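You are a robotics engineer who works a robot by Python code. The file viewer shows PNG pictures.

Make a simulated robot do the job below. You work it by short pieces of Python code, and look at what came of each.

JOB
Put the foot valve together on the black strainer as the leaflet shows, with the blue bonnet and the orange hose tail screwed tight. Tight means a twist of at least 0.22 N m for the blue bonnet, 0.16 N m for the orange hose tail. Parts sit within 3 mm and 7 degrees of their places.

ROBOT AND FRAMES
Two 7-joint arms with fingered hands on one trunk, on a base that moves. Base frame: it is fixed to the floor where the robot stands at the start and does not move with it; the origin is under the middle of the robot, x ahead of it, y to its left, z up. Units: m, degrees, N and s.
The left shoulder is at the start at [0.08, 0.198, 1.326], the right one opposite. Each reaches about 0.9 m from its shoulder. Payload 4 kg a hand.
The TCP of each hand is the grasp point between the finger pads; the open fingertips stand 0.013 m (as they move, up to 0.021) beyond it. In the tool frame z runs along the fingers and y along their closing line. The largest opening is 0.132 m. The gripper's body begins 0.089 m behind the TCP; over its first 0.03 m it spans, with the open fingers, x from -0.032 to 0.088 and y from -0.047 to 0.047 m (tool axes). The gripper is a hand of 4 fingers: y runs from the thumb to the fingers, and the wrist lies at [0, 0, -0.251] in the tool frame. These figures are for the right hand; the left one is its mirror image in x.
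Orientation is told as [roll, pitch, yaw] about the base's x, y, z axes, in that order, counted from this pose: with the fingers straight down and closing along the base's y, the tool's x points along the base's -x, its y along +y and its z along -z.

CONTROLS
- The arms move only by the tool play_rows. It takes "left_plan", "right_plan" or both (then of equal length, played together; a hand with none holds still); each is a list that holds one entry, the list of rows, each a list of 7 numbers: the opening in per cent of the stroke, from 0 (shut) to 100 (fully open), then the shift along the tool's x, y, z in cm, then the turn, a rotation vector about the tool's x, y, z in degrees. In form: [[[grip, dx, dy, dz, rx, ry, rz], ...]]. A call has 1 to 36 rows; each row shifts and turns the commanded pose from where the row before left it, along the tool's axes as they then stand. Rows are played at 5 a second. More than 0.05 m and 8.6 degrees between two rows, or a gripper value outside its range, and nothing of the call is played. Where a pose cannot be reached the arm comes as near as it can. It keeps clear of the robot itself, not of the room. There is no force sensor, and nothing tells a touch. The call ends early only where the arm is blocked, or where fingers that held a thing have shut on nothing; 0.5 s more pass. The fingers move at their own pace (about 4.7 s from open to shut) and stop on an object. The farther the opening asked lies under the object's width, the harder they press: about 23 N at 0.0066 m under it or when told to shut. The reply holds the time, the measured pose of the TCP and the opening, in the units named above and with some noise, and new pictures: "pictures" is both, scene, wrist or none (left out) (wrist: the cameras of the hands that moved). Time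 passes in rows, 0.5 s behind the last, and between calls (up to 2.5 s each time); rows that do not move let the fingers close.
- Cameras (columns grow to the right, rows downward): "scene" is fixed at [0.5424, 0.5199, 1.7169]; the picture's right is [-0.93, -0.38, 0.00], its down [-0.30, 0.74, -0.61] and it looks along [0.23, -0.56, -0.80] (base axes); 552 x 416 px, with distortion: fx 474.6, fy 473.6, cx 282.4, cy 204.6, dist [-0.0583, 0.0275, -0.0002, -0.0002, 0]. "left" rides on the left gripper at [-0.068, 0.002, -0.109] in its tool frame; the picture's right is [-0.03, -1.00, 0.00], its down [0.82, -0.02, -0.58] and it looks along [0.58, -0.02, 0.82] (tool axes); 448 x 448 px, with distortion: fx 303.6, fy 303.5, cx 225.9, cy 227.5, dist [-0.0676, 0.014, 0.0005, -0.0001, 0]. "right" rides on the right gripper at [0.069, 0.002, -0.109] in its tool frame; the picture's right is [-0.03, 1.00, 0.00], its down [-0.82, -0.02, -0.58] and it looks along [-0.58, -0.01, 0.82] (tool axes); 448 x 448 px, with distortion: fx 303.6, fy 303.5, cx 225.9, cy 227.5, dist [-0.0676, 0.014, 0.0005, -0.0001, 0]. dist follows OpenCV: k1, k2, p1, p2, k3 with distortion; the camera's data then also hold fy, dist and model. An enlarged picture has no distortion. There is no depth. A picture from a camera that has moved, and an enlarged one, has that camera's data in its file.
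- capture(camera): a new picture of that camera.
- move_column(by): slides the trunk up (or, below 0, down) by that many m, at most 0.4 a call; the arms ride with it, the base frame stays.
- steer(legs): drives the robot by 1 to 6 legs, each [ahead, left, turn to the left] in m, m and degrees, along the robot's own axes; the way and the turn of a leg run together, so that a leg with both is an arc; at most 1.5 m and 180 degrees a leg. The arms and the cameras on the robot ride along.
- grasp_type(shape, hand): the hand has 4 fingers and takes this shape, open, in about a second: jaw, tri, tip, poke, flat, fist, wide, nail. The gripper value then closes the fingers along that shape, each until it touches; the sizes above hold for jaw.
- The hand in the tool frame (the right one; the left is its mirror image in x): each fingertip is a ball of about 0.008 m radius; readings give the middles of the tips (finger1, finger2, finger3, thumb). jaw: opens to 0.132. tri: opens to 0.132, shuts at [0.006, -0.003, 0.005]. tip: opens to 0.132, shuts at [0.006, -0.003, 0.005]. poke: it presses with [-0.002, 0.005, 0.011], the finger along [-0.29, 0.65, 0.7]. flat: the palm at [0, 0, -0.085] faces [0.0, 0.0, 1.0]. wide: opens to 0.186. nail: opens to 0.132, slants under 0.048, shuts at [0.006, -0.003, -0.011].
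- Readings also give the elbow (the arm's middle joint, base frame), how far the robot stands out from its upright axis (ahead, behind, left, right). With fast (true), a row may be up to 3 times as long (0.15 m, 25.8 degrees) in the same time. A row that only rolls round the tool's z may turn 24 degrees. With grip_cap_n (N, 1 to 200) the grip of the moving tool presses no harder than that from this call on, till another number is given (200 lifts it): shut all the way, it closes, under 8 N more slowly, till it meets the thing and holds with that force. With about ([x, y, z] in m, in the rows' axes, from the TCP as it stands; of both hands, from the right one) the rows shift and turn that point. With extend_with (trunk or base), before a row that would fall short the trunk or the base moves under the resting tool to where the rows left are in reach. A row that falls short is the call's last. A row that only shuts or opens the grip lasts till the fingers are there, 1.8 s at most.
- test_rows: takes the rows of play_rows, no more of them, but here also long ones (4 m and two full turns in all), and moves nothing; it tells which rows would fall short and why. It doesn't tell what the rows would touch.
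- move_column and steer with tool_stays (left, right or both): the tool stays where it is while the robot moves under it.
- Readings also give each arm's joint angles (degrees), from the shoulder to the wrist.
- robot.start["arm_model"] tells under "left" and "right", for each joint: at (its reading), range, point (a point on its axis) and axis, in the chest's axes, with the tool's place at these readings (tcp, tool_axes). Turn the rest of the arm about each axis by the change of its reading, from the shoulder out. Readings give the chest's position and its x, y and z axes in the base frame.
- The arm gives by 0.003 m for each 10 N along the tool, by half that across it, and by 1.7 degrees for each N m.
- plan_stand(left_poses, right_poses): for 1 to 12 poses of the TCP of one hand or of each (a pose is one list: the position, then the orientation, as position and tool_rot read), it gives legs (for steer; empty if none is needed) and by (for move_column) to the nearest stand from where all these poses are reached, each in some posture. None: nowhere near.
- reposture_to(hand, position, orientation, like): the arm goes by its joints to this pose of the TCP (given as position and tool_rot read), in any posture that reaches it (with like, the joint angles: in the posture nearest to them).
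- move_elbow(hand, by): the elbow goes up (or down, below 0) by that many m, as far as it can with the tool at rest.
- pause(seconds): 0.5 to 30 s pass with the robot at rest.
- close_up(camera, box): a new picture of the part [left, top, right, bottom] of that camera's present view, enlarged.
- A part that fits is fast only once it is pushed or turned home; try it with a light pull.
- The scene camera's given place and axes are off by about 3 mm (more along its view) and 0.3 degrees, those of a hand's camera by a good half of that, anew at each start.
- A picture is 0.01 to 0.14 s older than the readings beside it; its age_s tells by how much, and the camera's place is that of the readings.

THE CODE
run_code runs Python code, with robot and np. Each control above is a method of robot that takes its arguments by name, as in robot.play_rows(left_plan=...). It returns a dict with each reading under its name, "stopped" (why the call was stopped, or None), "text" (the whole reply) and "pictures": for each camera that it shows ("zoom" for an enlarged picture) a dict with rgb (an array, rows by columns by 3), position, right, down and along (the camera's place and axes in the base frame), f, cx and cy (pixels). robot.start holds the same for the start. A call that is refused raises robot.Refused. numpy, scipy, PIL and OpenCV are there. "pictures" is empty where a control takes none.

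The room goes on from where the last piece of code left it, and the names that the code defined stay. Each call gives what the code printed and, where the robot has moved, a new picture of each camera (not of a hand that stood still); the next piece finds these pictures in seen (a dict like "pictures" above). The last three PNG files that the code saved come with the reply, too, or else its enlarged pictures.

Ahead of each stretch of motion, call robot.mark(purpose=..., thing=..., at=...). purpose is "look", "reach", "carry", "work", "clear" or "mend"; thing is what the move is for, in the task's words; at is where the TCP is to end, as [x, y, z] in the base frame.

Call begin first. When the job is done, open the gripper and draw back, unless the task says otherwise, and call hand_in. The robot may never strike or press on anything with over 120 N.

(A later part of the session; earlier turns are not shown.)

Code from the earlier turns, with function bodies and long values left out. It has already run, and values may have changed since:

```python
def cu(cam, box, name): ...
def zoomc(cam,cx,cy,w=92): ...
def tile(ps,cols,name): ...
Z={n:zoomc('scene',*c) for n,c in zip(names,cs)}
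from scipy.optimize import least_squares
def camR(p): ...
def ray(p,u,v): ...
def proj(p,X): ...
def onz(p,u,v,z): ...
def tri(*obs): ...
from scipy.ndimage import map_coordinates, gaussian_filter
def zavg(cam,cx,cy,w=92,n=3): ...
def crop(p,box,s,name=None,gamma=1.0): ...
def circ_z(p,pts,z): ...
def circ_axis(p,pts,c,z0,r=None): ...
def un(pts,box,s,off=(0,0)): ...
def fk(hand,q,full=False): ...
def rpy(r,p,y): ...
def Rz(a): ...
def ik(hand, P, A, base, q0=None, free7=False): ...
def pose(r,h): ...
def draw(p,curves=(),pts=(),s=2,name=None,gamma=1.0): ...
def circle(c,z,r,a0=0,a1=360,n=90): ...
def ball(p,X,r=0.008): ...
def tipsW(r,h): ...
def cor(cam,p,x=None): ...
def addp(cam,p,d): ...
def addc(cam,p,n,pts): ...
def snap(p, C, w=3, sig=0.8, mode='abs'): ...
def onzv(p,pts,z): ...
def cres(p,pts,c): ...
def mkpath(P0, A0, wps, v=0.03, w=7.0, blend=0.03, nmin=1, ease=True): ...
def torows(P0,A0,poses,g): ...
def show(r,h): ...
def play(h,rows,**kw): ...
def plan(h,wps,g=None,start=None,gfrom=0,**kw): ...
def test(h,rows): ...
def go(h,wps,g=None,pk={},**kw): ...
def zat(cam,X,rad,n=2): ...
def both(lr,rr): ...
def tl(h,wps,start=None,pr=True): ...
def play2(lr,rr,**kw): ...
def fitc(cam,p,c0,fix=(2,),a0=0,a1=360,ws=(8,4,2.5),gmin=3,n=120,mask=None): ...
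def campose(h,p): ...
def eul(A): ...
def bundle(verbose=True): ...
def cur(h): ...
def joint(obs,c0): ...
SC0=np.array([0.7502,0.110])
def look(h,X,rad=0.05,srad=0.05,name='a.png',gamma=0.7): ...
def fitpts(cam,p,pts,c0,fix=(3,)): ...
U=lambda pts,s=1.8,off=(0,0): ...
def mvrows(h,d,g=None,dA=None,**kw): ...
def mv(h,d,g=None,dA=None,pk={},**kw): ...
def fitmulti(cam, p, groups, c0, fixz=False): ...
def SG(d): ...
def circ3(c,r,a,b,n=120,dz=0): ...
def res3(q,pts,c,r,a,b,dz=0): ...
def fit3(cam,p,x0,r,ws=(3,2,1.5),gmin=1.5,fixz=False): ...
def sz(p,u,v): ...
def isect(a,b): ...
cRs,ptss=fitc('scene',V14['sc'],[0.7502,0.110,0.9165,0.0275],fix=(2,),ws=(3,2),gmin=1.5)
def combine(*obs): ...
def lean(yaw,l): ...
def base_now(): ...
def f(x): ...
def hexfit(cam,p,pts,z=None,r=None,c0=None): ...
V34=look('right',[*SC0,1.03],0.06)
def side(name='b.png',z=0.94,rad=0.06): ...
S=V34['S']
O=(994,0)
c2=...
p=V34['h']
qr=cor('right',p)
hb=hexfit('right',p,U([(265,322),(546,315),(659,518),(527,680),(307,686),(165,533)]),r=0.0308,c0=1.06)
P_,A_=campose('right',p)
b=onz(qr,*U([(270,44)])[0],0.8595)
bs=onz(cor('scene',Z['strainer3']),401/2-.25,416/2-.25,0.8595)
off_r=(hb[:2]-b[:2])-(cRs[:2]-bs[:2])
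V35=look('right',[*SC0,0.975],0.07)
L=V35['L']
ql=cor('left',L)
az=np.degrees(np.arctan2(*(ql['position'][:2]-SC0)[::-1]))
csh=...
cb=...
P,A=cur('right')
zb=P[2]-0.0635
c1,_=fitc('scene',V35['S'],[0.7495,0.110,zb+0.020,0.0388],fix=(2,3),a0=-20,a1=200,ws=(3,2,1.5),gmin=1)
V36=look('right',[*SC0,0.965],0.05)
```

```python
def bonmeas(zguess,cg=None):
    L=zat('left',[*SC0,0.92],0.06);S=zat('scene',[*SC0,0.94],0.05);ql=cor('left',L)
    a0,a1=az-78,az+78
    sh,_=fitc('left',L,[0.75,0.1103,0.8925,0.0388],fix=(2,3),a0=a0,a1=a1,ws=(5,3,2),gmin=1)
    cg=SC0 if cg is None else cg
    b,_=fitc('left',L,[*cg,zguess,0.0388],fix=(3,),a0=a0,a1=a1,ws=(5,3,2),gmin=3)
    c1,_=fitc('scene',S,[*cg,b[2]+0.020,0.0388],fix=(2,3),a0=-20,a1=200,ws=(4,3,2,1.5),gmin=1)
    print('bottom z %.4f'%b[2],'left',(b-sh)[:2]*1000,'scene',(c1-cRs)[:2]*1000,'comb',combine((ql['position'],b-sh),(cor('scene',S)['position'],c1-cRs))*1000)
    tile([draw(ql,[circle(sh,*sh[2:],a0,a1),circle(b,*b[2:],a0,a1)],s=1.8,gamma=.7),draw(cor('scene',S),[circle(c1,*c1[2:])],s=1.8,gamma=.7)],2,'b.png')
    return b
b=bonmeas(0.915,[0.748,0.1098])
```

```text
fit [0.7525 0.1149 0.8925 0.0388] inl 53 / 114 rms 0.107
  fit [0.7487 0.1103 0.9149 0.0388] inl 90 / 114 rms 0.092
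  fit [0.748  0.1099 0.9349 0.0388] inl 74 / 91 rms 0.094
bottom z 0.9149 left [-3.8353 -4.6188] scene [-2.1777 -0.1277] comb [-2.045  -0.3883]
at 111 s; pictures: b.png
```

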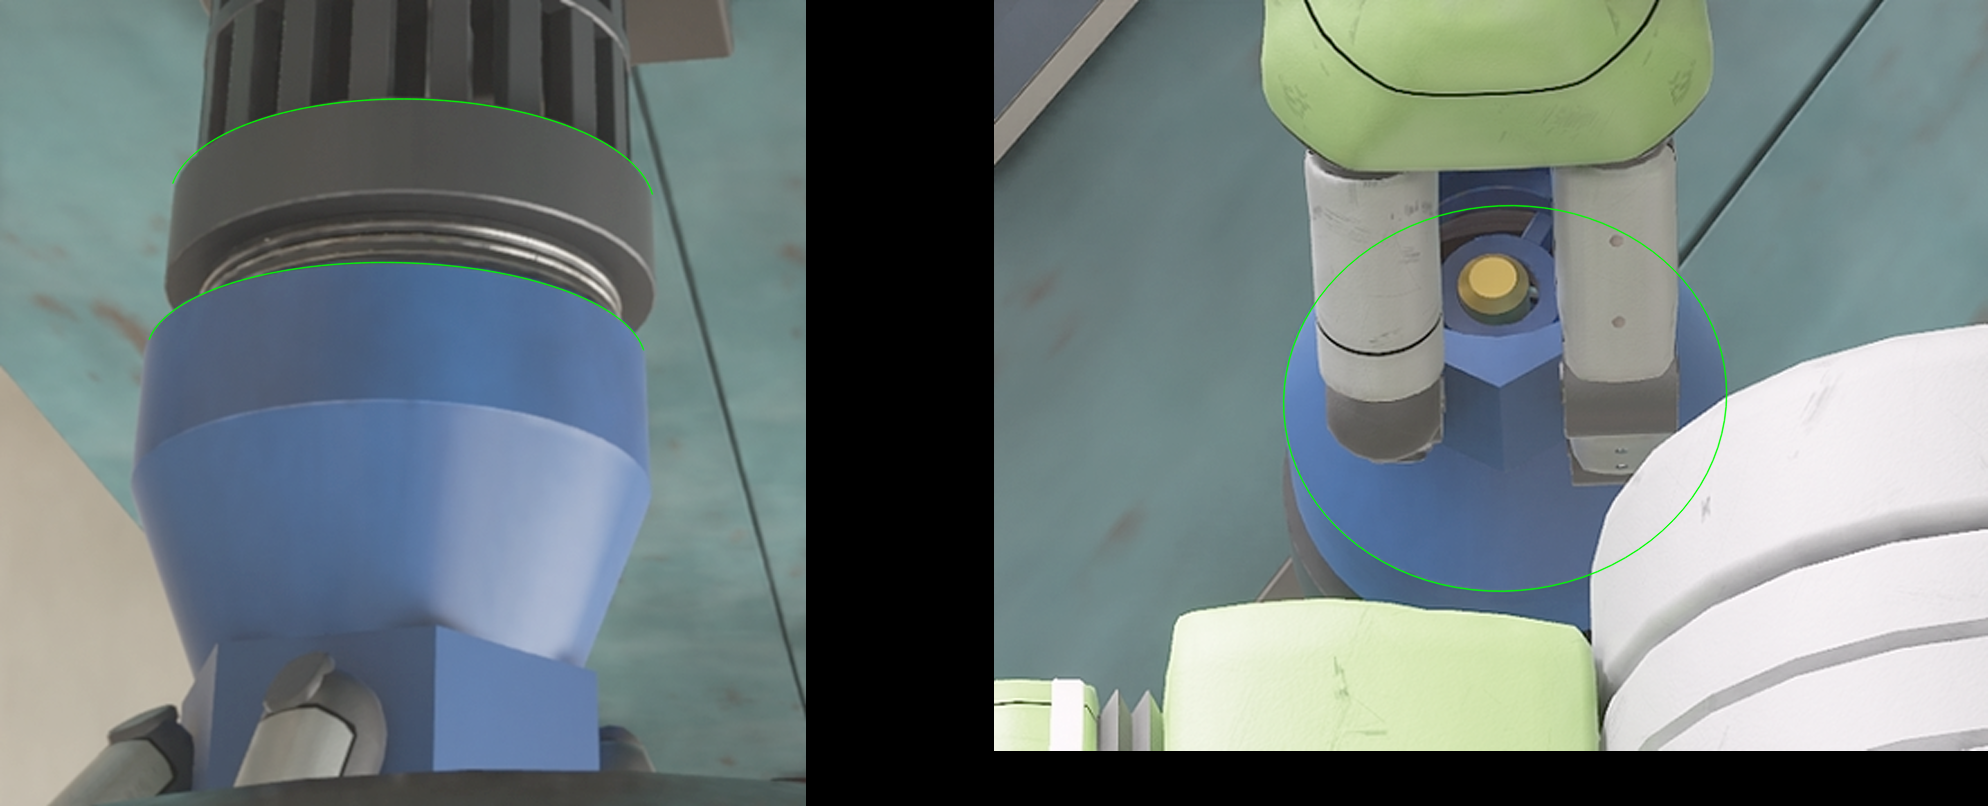

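```python
rows=mvrows('right',[0.0018,0.0003,0],v=0.004,ease=False)+[[0,0,0,0,0,0,0]]+mvrows('right',[0,0,-0.007],v=0.0018,ease=False)
r=play('right',rows)
P,A=cur('right');print(P,eul(A))
b=bonmeas(P[2]-0.064)
```

```text
right t 113.1 P [0.7498, 0.1096, 0.9751] rot [0.0, 0.3, -155.5] gap 0.0377 stopped None
  tips [[0.0182, 0.0268, 0.0051], [-0.0187, 0.0263, 0.0053], [-0.0182, -0.0249, 0.005], [0.0171, -0.0265, 0.0031]]
  q [-47.8, 0.2, 65.7, 30.8, 139.9, 118.7, -118.6] chest [0.3269, 0.0384, 1.4302]
[0.7491 0.1107 0.9756] [  -0.1041    0.3227 -155.4664]
  fit [0.7514 0.115  0.8925 0.0388] inl 53 / 114 rms 0.107
  fit [0.75   0.1112 0.9124 0.0388] inl 70 / 105 rms 0.080
  fit [0.7502 0.1103 0.9325 0.0388] inl 77 / 97 rms 0.091
bottom z 0.9124 left [-1.4639 -3.8304] scene [0.0651 0.3625] comb [0.1898 0.1174]
at 113 s; pictures: scene, right, b.png
```

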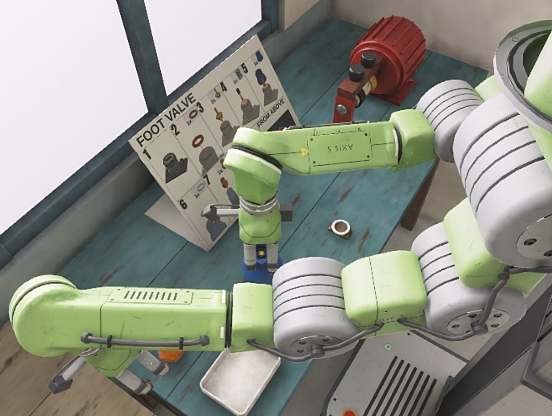

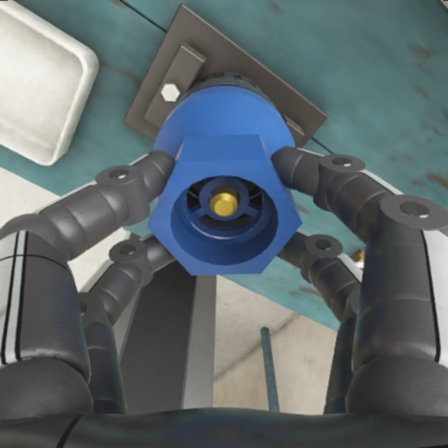

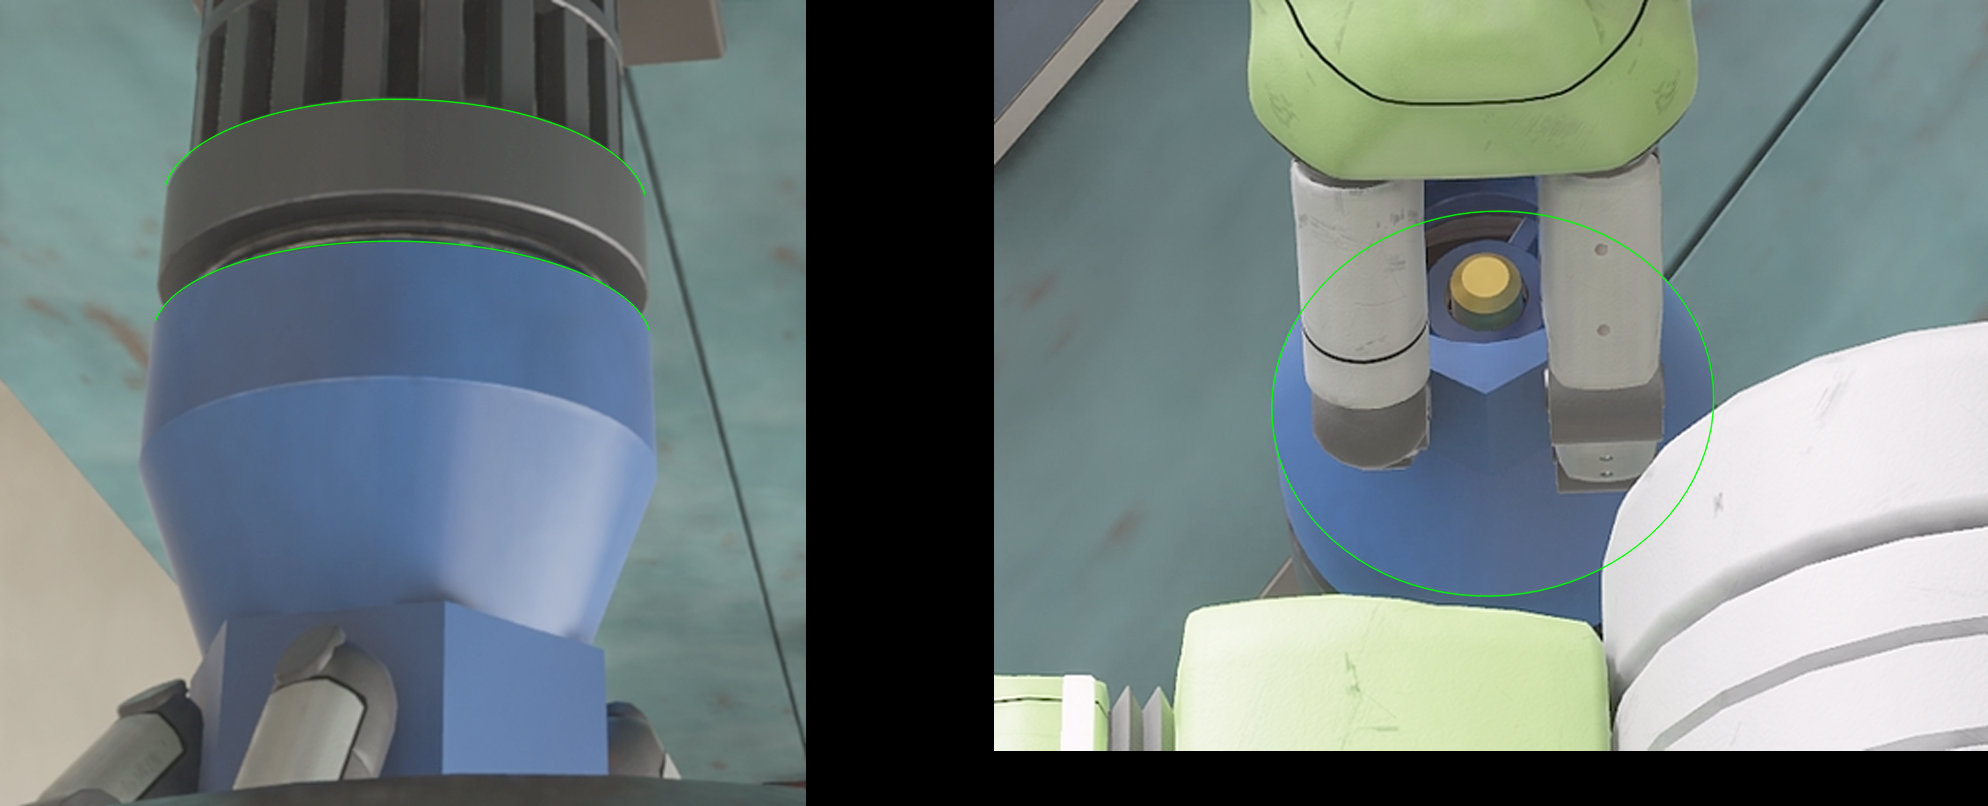

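```python
def hexpts(x,r,n=14):
    out=[]
    for k in range(6):
        a=np.radians(x[3]+60*k);b=a+np.pi/3
        p0=np.r_[x[0]+r*np.cos(a),x[1]+r*np.sin(a),x[2]];p1=np.r_[x[0]+r*np.cos(b),x[1]+r*np.sin(b),x[2]]
        out.append(p0+np.outer(np.linspace(0.08,0.92,n),p1-p0))
    return out
def hexauto(cam,p,x0,r,ws=(7,4,2,1.5),gmin=1.2,edges=range(6),fixz=False):
    q=cor(cam,p);x=np.array(x0,float);Rc=camR(q);o=q['position']
    for w in ws:
        obs=[]
        for k,C in enumerate(hexpts(x,r)):
            if k not in edges: continue
            pts,G=snap(q,C,w)
            if len(pts): obs+=[(k,*u) for u in pts[G>gmin]]
        obs=np.array(obs);d=np.c_[(obs[:,1]-q['cx'])/q['f'],(obs[:,2]-q['cy'])/q['f'],np.ones(len(obs))]@Rc
        def f(y):
            P=o+d*((y[2]-o[2])/d[:,2])[:,None];a=np.radians(y[3]+60*obs[:,0]+30)
            return np.r_[((P[:,0]-y[0])*np.cos(a)+(P[:,1]-y[1])*np.sin(a)-r*np.sqrt(3)/2)*1000,(y[2]-x0[2])*(1e4 if fixz else 0)]
        s=least_squares(f,x,loss='cauchy',f_scale=0.3 if w>3 else 0.08,x_scale=[.001,.001,.001,1]);x=s.x
    return x,(np.abs(s.fun)<0.15).sum()
def inhand(h,t0,r,rel=0,name='a.png',box=(224,190,200),**kw):
    p=zavg(h,*box,2);P,A=campose(h,p);yaw=eul(A)[2]
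    x,n=hexauto(h,p,[*(P+A@np.array(t0)),yaw+90+rel],r,**kw)
    print('hex in tool',(A.T@(x[:3]-P)*1000).round(2),'rel angle %.2f'%(x[3]-yaw-90),'n',n,'| world',x[:3],'ang %.1f'%(x[3]%60),'| hand',P,eul(A))
    draw(cor(h,p),hexpts(x,r),s=1.8,name=name,gamma=0.8);return x,A.T@(x[:3]-P),x[3]-yaw-90
x,tB,relB=inhand('right',[0.0013,0.0006,-0.011],0.0308)
robot.mark(purpose='work',thing='blue bonnet',at=[0.75,0.11,0.968])
def twist(h,deg,about,pitch=0.002,step=8.0,g=0,**kw):
    n=int(np.ceil(abs(deg)/step));rows=[[g,0,0,pitch*100*deg/n/360,0,0,deg/n]]*n
    t=robot.test_rows(**{h+'_plan':[rows]})['text']
    assert 'every row is in reach' in t,t
    return play(h,rows,about=[float(about[0]),float(about[1]),0.0],**kw)
r=twist('right',120,tB)
x,tB2,relB=inhand('right',tB,0.0308)
b=bonmeas(0.9118)
```

```text
hex in tool [  1.17   0.47 -10.48] rel angle 0.16 n 83 | world [0.7501 0.111  0.9863] ang 54.7 | hand [0.7489 0.111  0.9758] [  -0.1388    0.3303 -155.4551]
right t 116.6 P [0.7496, 0.1113, 0.9754] rot [0.0, -0.2, 85.0] gap 0.0378 stopped None
  tips [[0.0182, 0.0268, 0.0051], [-0.0187, 0.0263, 0.0053], [-0.0178, -0.0245, 0.0049], [0.0179, -0.0246, 0.004]]
  q [-47.7, 4.9, 50.0, 46.9, 135.0, 127.1, -4.1] chest [0.3276, 0.0385, 1.4343]
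hex in tool [  1.11   0.84 -10.41] rel angle 0.28 n 78 | world [0.7494 0.1102 0.984 ] ang 55.2 | hand [0.7503 0.1112 0.9736] [ 0.0666 -0.1784 84.8868]
  fit [0.7514 0.1149 0.8925 0.0388] inl 58 / 116 rms 0.107
  fit [0.75   0.1113 0.9118 0.0388] inl 99 / 118 rms 0.086
  fit [0.7502 0.1105 0.9318 0.0388] inl 62 / 78 rms 0.094
bottom z 0.9118 left [-1.3734 -3.6341] scene [0.0268 0.5026] comb [0.2087 0.1454]
at 117 s; pictures: scene, right, a.png, b.png
```

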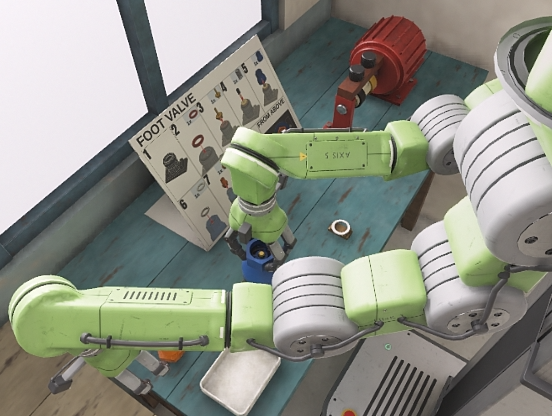

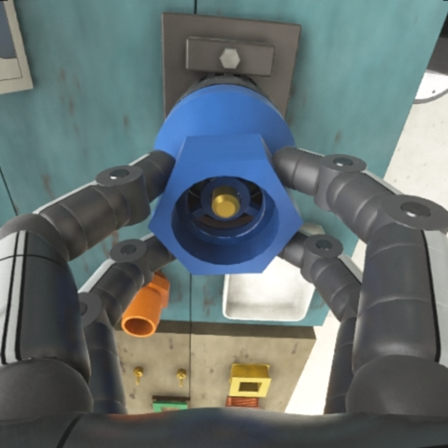

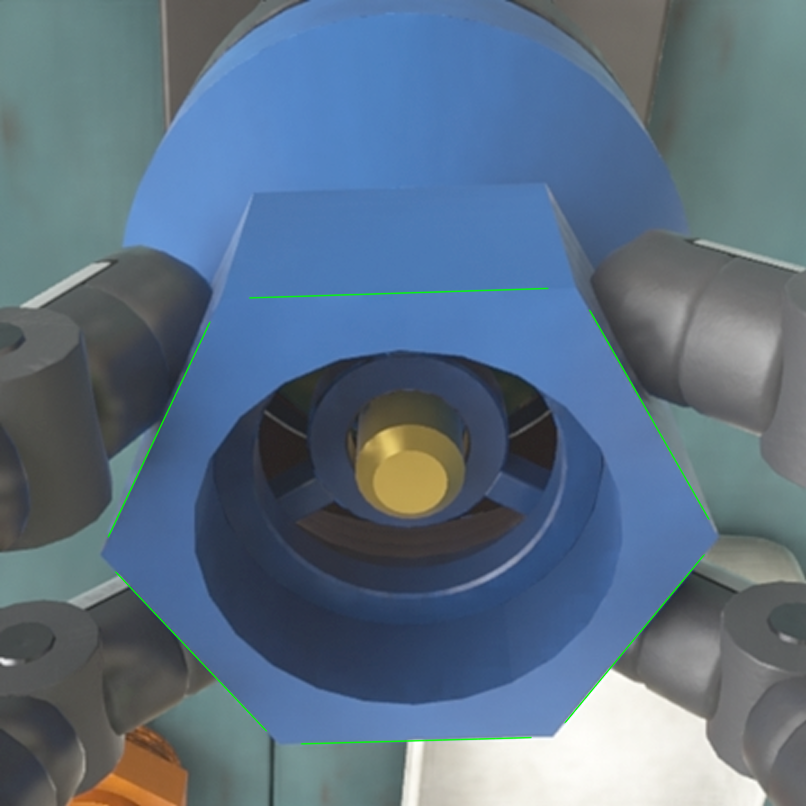

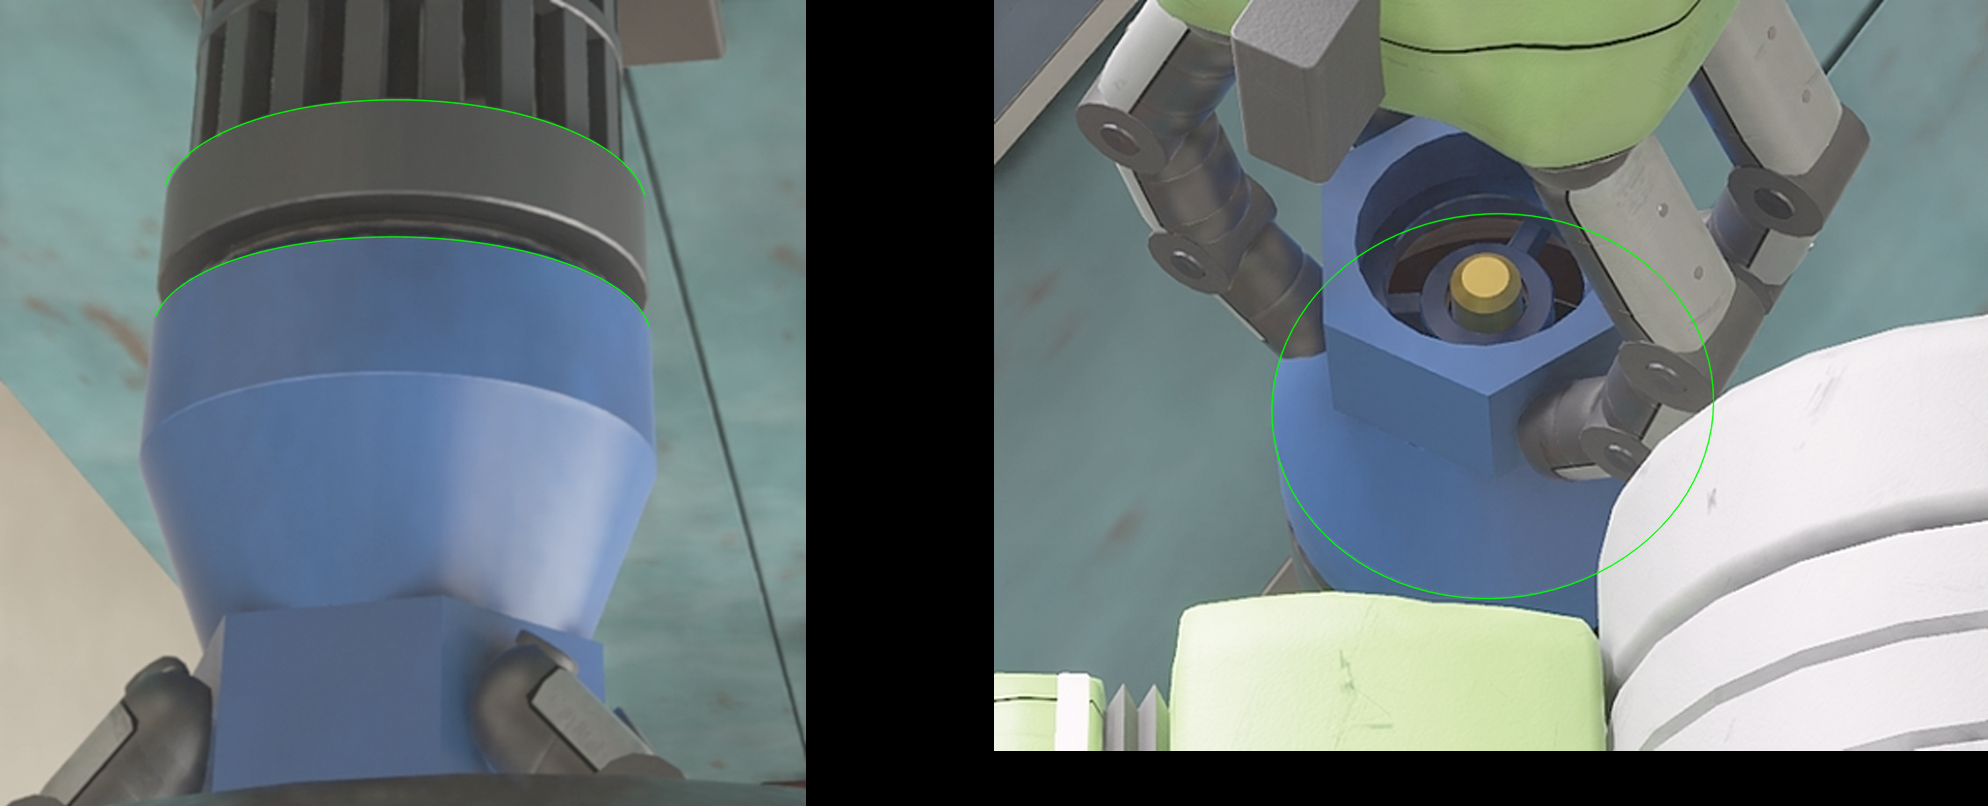

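```python
TURN=120
try:
    r=twist('right',156,tB,step=13)
except robot.Refused as e:
    print('refused',e);r=twist('right',156,tB,step=8.3)
TURN+=156
x,tB2,relB=inhand('right',tB,0.0308)
b=bonmeas(0.911)
```

```text
right t 119.6 P [0.7511, 0.1085, 0.9736] rot [0.0, 0.0, -71.2] gap 0.0378 stopped None
  tips [[0.0174, 0.0269, 0.0042], [-0.0187, 0.0263, 0.0053], [-0.018, -0.0255, 0.0051], [0.0182, -0.0258, 0.0038]]
  q [-47.7, 13.4, 27.2, 67.2, 127.7, 137.6, 144.9] chest [0.3273, 0.0385, 1.4343]
hex in tool [  1.22   0.5  -10.55] rel angle 0.41 n 83 | world [0.7507 0.109  0.9852] ang 19.1 | hand [0.7506 0.1077 0.9746] [ -0.0088  -0.0949 -71.2821]
  fit [0.7513 0.115  0.8925 0.0388] inl 67 / 115 rms 0.110
  fit [0.7501 0.1114 0.9109 0.0388] inl 99 / 119 rms 0.079
  fit [0.7501 0.1105 0.9309 0.0388] inl 55 / 69 rms 0.081
bottom z 0.9109 left [-1.257 -3.612] scene [-0.0929  0.5114] comb [ 0.2154 -0.0943]
at 120 s; pictures: scene, right, a.png, b.png
```

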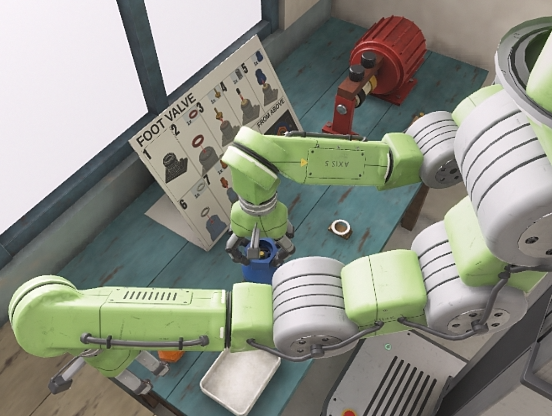

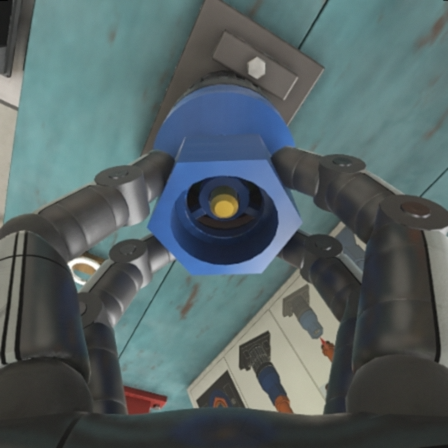

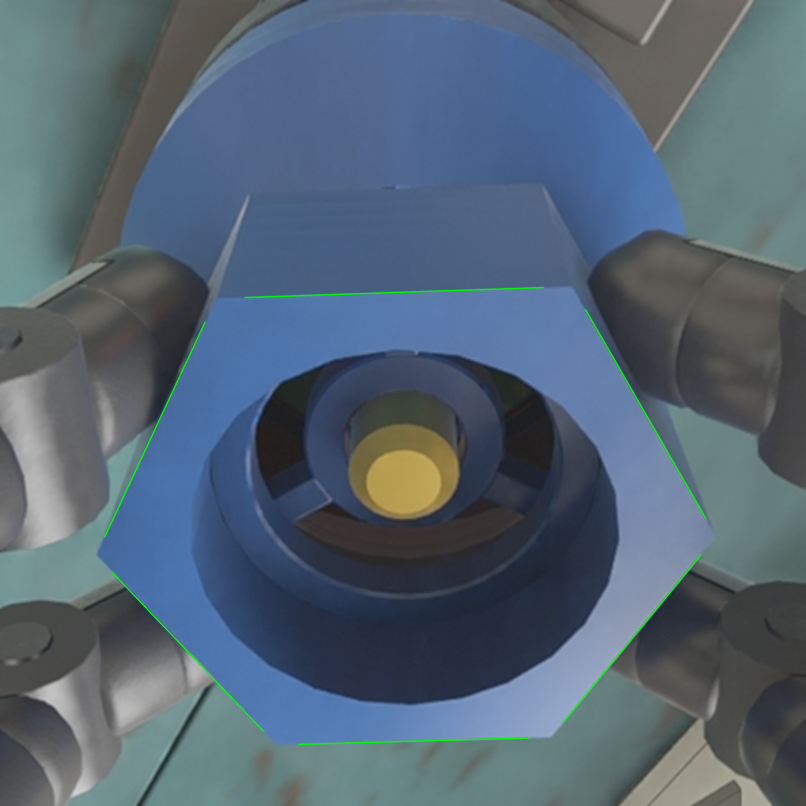

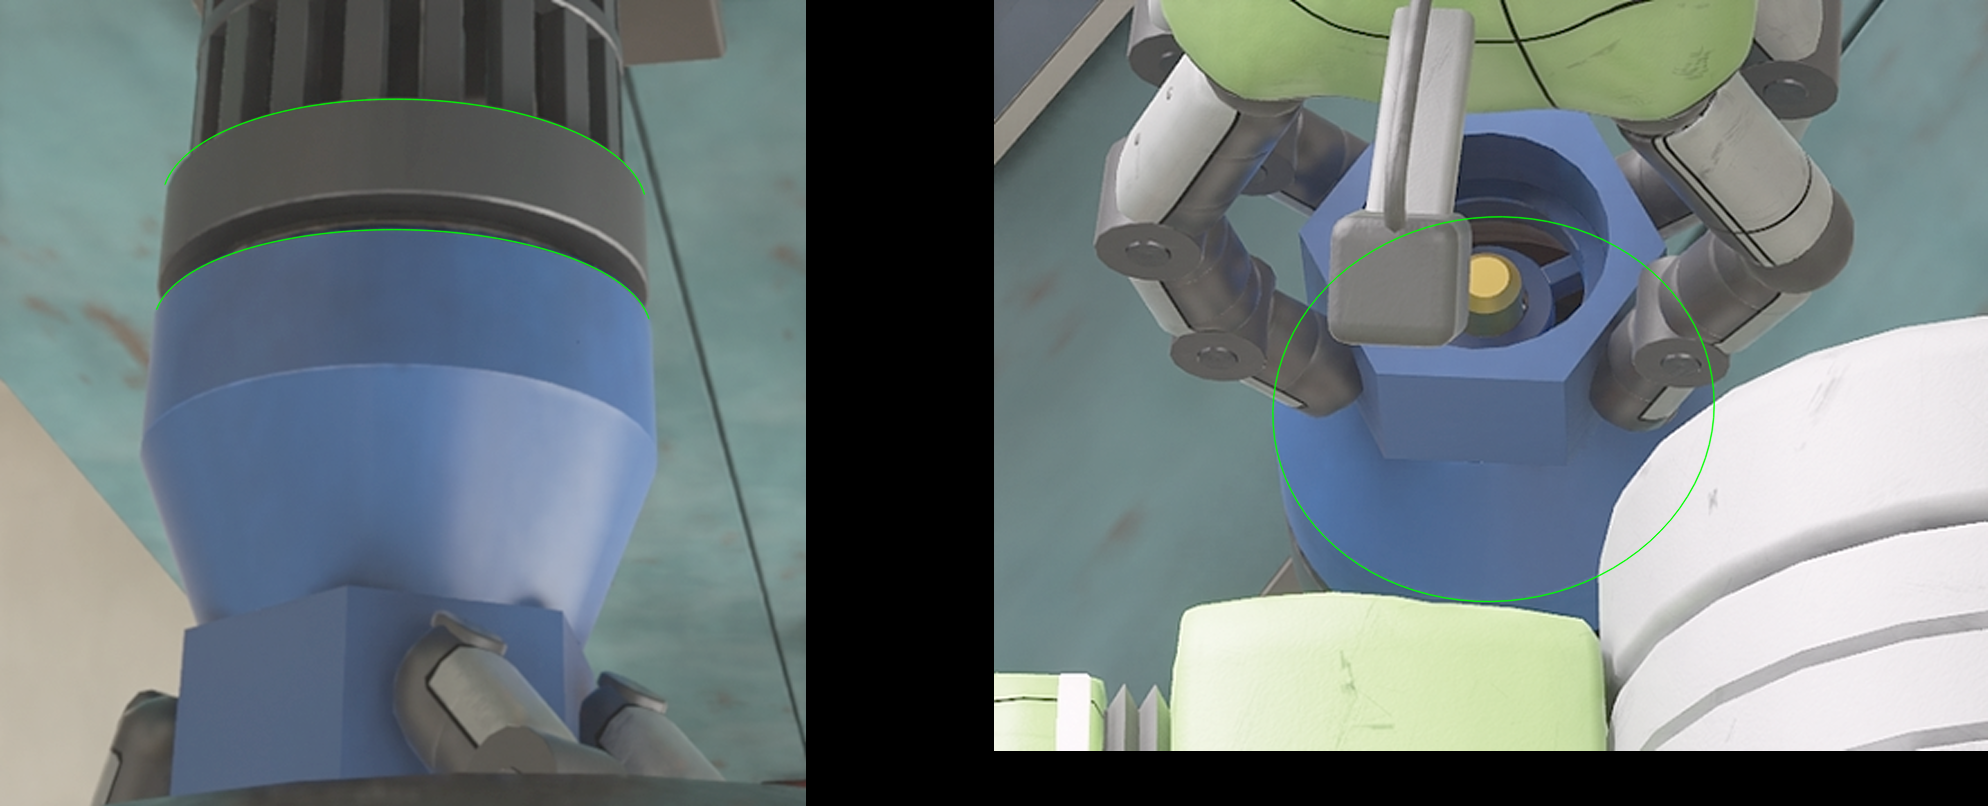

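```python
def rollback(h,t,deg=300,gopen=50,lift=0.003,gend=None):
    rows=([[0,0,0,-lift*100,0,0,0]] if lift else [])+[[gopen,0,0,0,0,0,0]]
    n=int(np.ceil(deg/20));rr=[[gopen,0,0,0,0,0,-deg/n] for _ in range(n)]
    rr[0][1]=float(t[0])*100;rr[0][2]=float(t[1])*100
    rows+=rr
    tt=robot.test_rows(**{h+'_plan':[rows]})['text'];assert 'every row is in reach' in tt,tt
    return play(h,rows)
r=rollback('right',tB2)
x,tB2,relB=inhand('right',[0,0,-0.0105],0.0308,ws=(9,5,2,1.5))
b=bonmeas(0.911)
```

```text
right t 124.5 P [0.7507, 0.1096, 0.9741] rot [0.0, 0.1, -130.8] gap 0.0656 stopped None
  tips [[0.0178, 0.0408, 0.0049], [-0.0182, 0.0411, 0.0055], [-0.0173, -0.0417, 0.005], [0.0182, -0.0407, 0.0052]]
  q [-47.8, 0.5, 65.8, 29.0, 140.9, 116.9, -142.3] chest [0.3274, 0.0397, 1.436]
hex in tool [ -0.19  -0.31 -10.83] rel angle -0.13 n 84 | world [0.7507 0.1108 0.9832] ang 18.9 | hand [0.751  0.1107 0.9723] [  -0.109    0.058 -130.928]
  fit [0.7513 0.1143 0.8925 0.0388] inl 55 / 113 rms 0.099
  fit [0.7496 0.1101 0.9105 0.0388] inl 103 / 118 rms 0.090
  fit [0.7503 0.1103 0.9305 0.0388] inl 70 / 84 rms 0.089
bottom z 0.9105 left [-1.7545 -4.1693] scene [0.1132 0.3227] comb [0.1317 0.2864]
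at 124 s; pictures: scene, right, a.png, b.png
```

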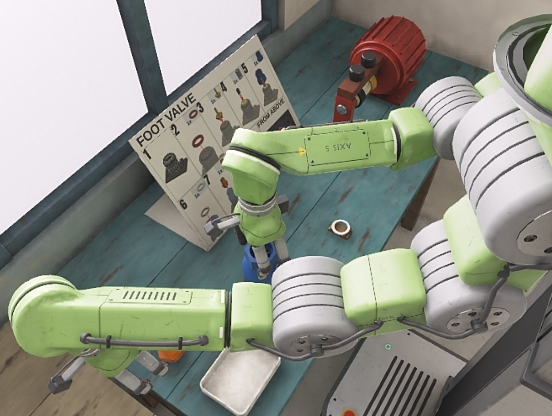

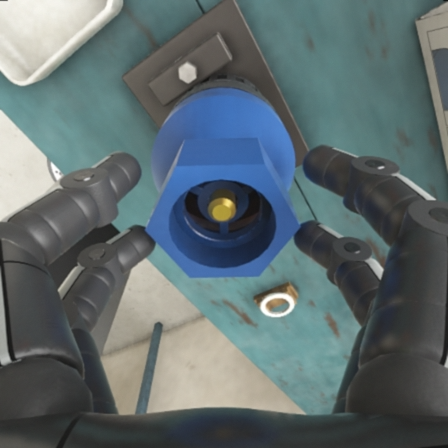

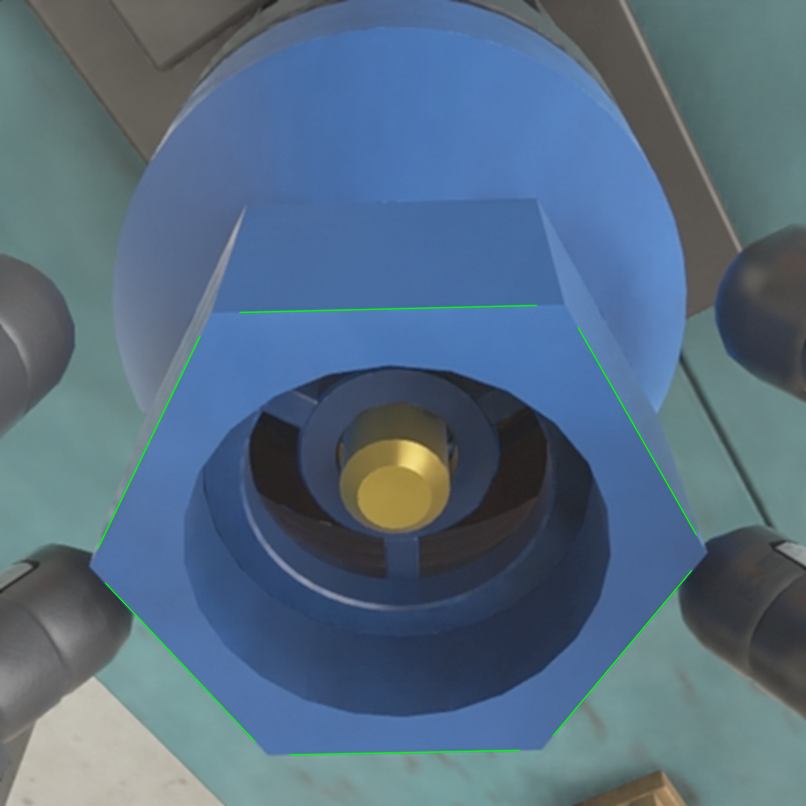

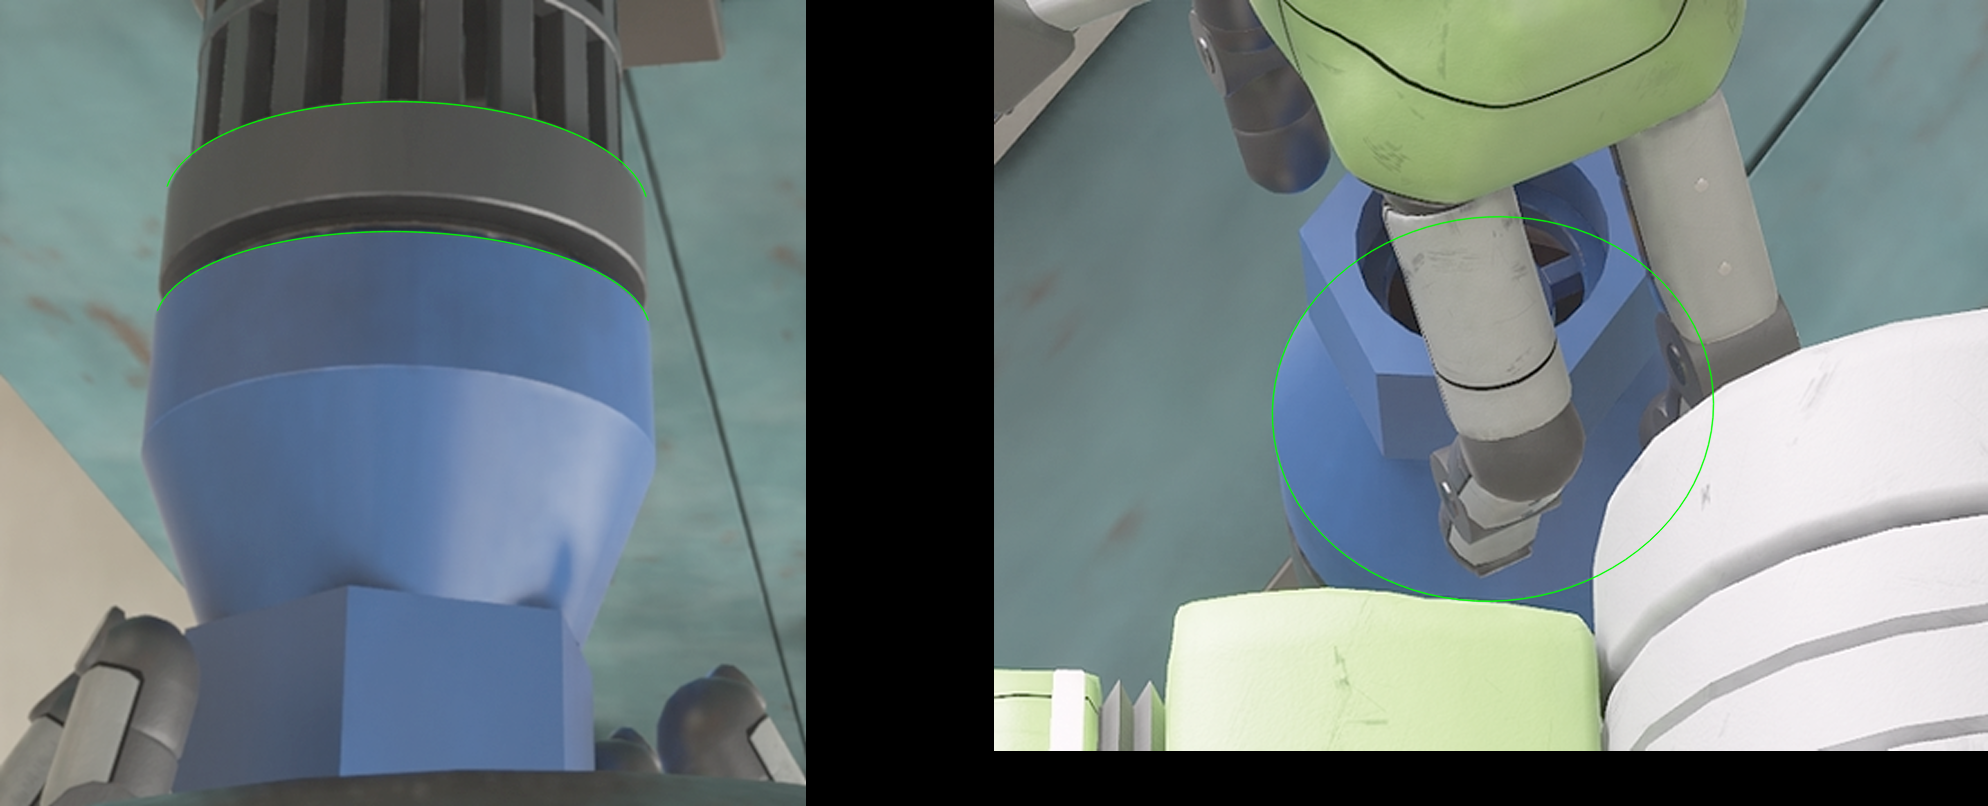

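```python
def gap(name='b.png'):
    u=np.array([np.cos(np.radians(az)),np.sin(np.radians(az))])
    L=zat('left',[*(SC0+0.0388*u),0.905],0.02,3);ql=cor('left',L);zs=np.arange(0.886,0.918,0.00005);out=[]
    im=L['rgb'].astype(float)
    prof=[]
    for da in np.linspace(-6,6,13):
        uu=np.array([np.cos(np.radians(az+da)),np.sin(np.radians(az+da))])
        uv=proj(ql,np.c_[np.tile(SC0+0.0388*uu,(len(zs),1)),zs]);prof.append(np.stack([map_coordinates(im[...,k],[uv[:,1],uv[:,0]],order=1) for k in range(3)],1))
    prof=np.mean(prof,0);bl=prof[:,2]-prof[:,0];zb=zs[np.argmax(bl>0.5*bl[-40:].mean()*0.8)]
    g=np.gradient(prof[:,0]);m=zs<0.896;zc=zs[m][g[m].argmax()];m=(zs>0.90)&(zs<min(zb,0.907));zh=zs[m][prof[m,0].argmax()]
    print('collar low %.5f highlight %.5f bonnet %.5f -> over collar low %.2f mm, over highlight %.2f mm'%(zc,zh,zb,(zb-zc)*1000,(zb-zh)*1000))
    draw(L,s=1.6,name=name,gamma=0.6);return zb-zc
g0=gap()
r=play('right',[[0,0,0,0,0,0,0],[0,0,0,0.1,0,0,0]],grip_cap_n=16)
for k in range(2):
    r=twist('right',150,tB2,step=15);TURN+=150
    x,t_,relB=inhand('right',tB2,0.0308);g1=gap();print('turn',TURN)
    if abs(relB)>1.5 or r['stopped']: break
```

```text
collar low 0.89010 highlight 0.90475 bonnet 0.91040 -> over collar low 20.30 mm, over highlight 5.65 mm
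right t 126.3 P [0.7498, 0.1108, 0.9715] rot [-0.1, 0.0, -130.9] gap 0.0388 stopped None
  tips [[0.018, 0.0259, 0.0038], [-0.0176, 0.0262, 0.0046], [-0.0182, -0.0268, 0.0044], [0.0193, -0.0265, 0.0057]]
  q [-47.7, 0.6, 65.6, 29.0, 141.0, 116.8, -142.1] chest [0.3273, 0.0399, 1.436]
right t 128.8 P [0.7499, 0.11, 0.9718] rot [-0.1, -0.2, 78.5] gap 0.0387 stopped None
  tips [[0.018, 0.0259, 0.0038], [-0.0176, 0.0262, 0.0046], [-0.0182, -0.0268, 0.0044], [0.0187, -0.0257, 0.0038]]
  q [-47.8, 4.8, 47.9, 49.5, 134.8, 127.1, 2.4] chest [0.327, 0.0404, 1.436]
hex in tool [ -0.12  -0.18 -11.65] rel angle -0.13 n 80 | world [0.7501 0.1102 0.983 ] ang 48.3 | hand [0.75   0.1101 0.9714] [-0.2615 -0.1474 78.4567]
collar low 0.89015 highlight 0.90465 bonnet 0.90950 -> over collar low 19.35 mm, over highlight 4.85 mm
turn 426
right t 131.2 P [0.75, 0.1105, 0.97] rot [0.0, 0.1, -71.4] gap 0.0391 stopped None
  tips [[0.018, 0.0259, 0.0038], [-0.0176, 0.0262, 0.0046], [-0.0182, -0.0268, 0.0044], [0.0187, -0.0257, 0.0038]]
  q [-47.7, 13.9, 25.8, 67.6, 128.5, 136.7, 146.0] chest [0.327, 0.0405, 1.436]
hex in tool [  0.05  -0.27 -11.9 ] rel angle 0.10 n 84 | world [0.7501 0.109  0.983 ] ang 18.6 | hand [0.7504 0.1091 0.9711] [ -0.087    0.0139 -71.523 ]
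collar low 0.89020 highlight 0.90475 bonnet 0.90860 -> over collar low 18.40 mm, over highlight 3.85 mm
turn 576
at 131 s; pictures: scene, right, a.png, b.png
```

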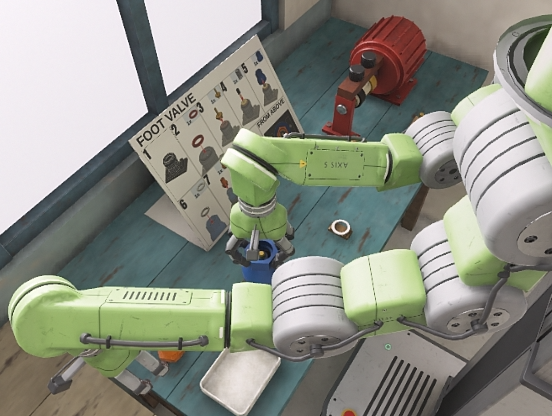

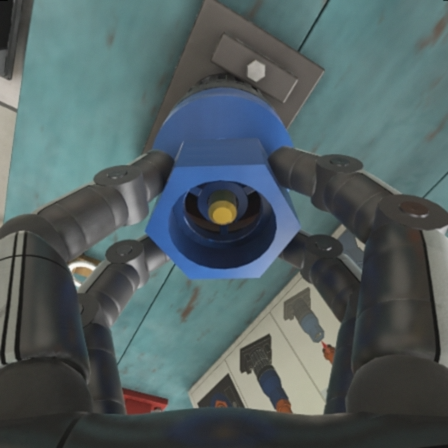

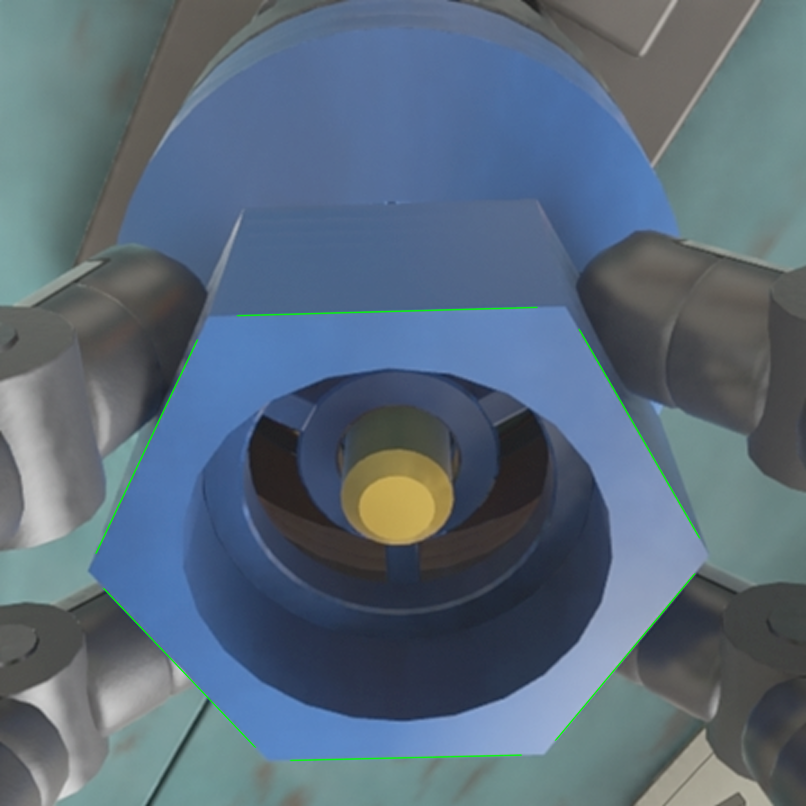

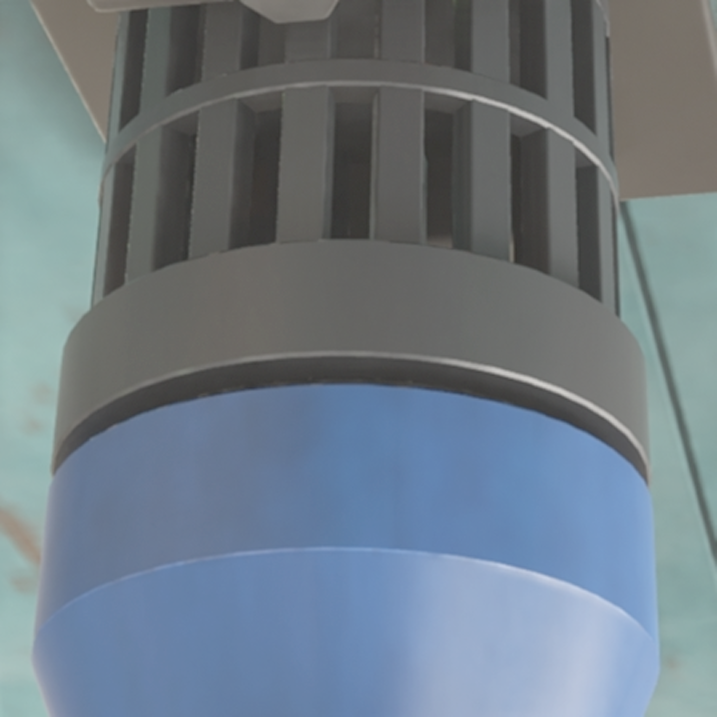

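```python
r=rollback('right',t_,lift=0.0015)
x,tB2,relB=inhand('right',[0,0,-0.0105],0.0308,ws=(9,5,2,1.5))
assert np.linalg.norm(tB2[:2])<0.0015 and abs(relB)<2
r=play('right',[[0,0,0,0,0,0,0],[0,0,0,0.05,0,0,0]])
for k in range(3):
    r=twist('right',100,tB2,pitch=0.00225,step=14.5);TURN+=100
    x,t_,relB=inhand('right',tB2,0.0308);g1=gap();print('turn',TURN)
    if abs(relB)>1.2 or r['stopped']: break
```

```text
right t 136.0 P [0.7506, 0.1109, 0.9739] rot [0.2, 0.1, -131.0] gap 0.065 stopped None
  tips [[0.0182, 0.0407, 0.0044], [-0.018, 0.0407, 0.0046], [-0.0181, -0.0411, 0.005], [0.0198, -0.0412, 0.0048]]
  q [-47.9, 0.6, 66.0, 28.5, 140.8, 116.5, -141.8] chest [0.3275, 0.0395, 1.4354]
hex in tool [-0.5  -0.58 -9.74] rel angle -0.36 n 84 | world [0.7487 0.1097 0.9823] ang 18.6 | hand [0.7494 0.1097 0.9726] [   0.1218    0.0036 -131.0871]
right t 138.2 P [0.7507, 0.1098, 0.972] rot [0.3, 0.1, -131.1] gap 0.0384 stopped None
  tips [[0.0183, 0.0261, 0.0043], [-0.0183, 0.026, 0.0052], [-0.0172, -0.0267, 0.0047], [0.0191, -0.0267, 0.0044]]
  q [-47.9, 0.5, 65.8, 28.6, 140.9, 116.4, -141.5] chest [0.3274, 0.0398, 1.4354]
right t 140.1 P [0.7503, 0.1089, 0.9711] rot [-0.1, 0.1, 128.6] gap 0.038 stopped None
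  tips [[0.0183, 0.0261, 0.0043], [-0.0183, 0.026, 0.0052], [-0.0172, -0.0267, 0.0047], [0.0191, -0.0267, 0.0044]]
  q [-47.7, 2.4, 55.3, 41.7, 137.3, 123.0, -45.3] chest [0.3276, 0.0391, 1.4359]
hex in tool [ -0.28  -0.24 -10.78] rel angle -0.16 n 75 | world [0.7507 0.1097 0.9824] ang 38.4 | hand [0.7507 0.1093 0.9716] [ -0.2777  -0.0079 128.5487]
collar low 0.89020 highlight 0.90470 bonnet 0.90790 -> over collar low 17.70 mm, over highlight 3.20 mm
turn 676
right t 141.9 P [0.7494, 0.1098, 0.9702] rot [0.0, 0.0, 28.7] gap 0.0379 stopped None
  tips [[0.0183, 0.0261, 0.0043], [-0.0183, 0.026, 0.0052], [-0.0172, -0.0267, 0.0047], [0.0191, -0.0267, 0.0044]]
  q [-47.9, 7.4, 40.9, 55.5, 132.7, 130.5, 50.1] chest [0.3278, 0.0394, 1.4347]
hex in tool [ -0.11  -0.04 -10.86] rel angle -0.23 n 78 | world [0.7506 0.1099 0.9812] ang 58.4 | hand [0.7505 0.1099 0.9703] [-0.0011 -0.0801 28.6553]
collar low 0.89010 highlight 0.90470 bonnet 0.90715 -> over collar low 17.05 mm, over highlight 2.45 mm
turn 776
right t 143.7 P [0.7498, 0.1099, 0.9703] rot [0.3, 0.0, -71.2] gap 0.038 stopped None
  tips [[0.0183, 0.0261, 0.0043], [-0.0183, 0.026, 0.0052], [-0.0172, -0.0267, 0.0047], [0.0191, -0.0267, 0.0044]]
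  q [-47.9, 13.4, 26.2, 67.7, 128.8, 136.1, 146.2] chest [0.3275, 0.0399, 1.4347]
hex in tool [ -0.14  -0.11 -10.88] rel angle -0.07 n 85 | world [0.7502 0.1098 0.9801] ang 18.6 | hand [0.7503 0.11   0.9692] [  0.2469  -0.0769 -71.2847]
collar low 0.89020 highlight 0.90475 bonnet 0.90670 -> over collar low 16.50 mm, over highlight 1.95 mm
turn 876
at 144 s; pictures: scene, a.png, b.png
```

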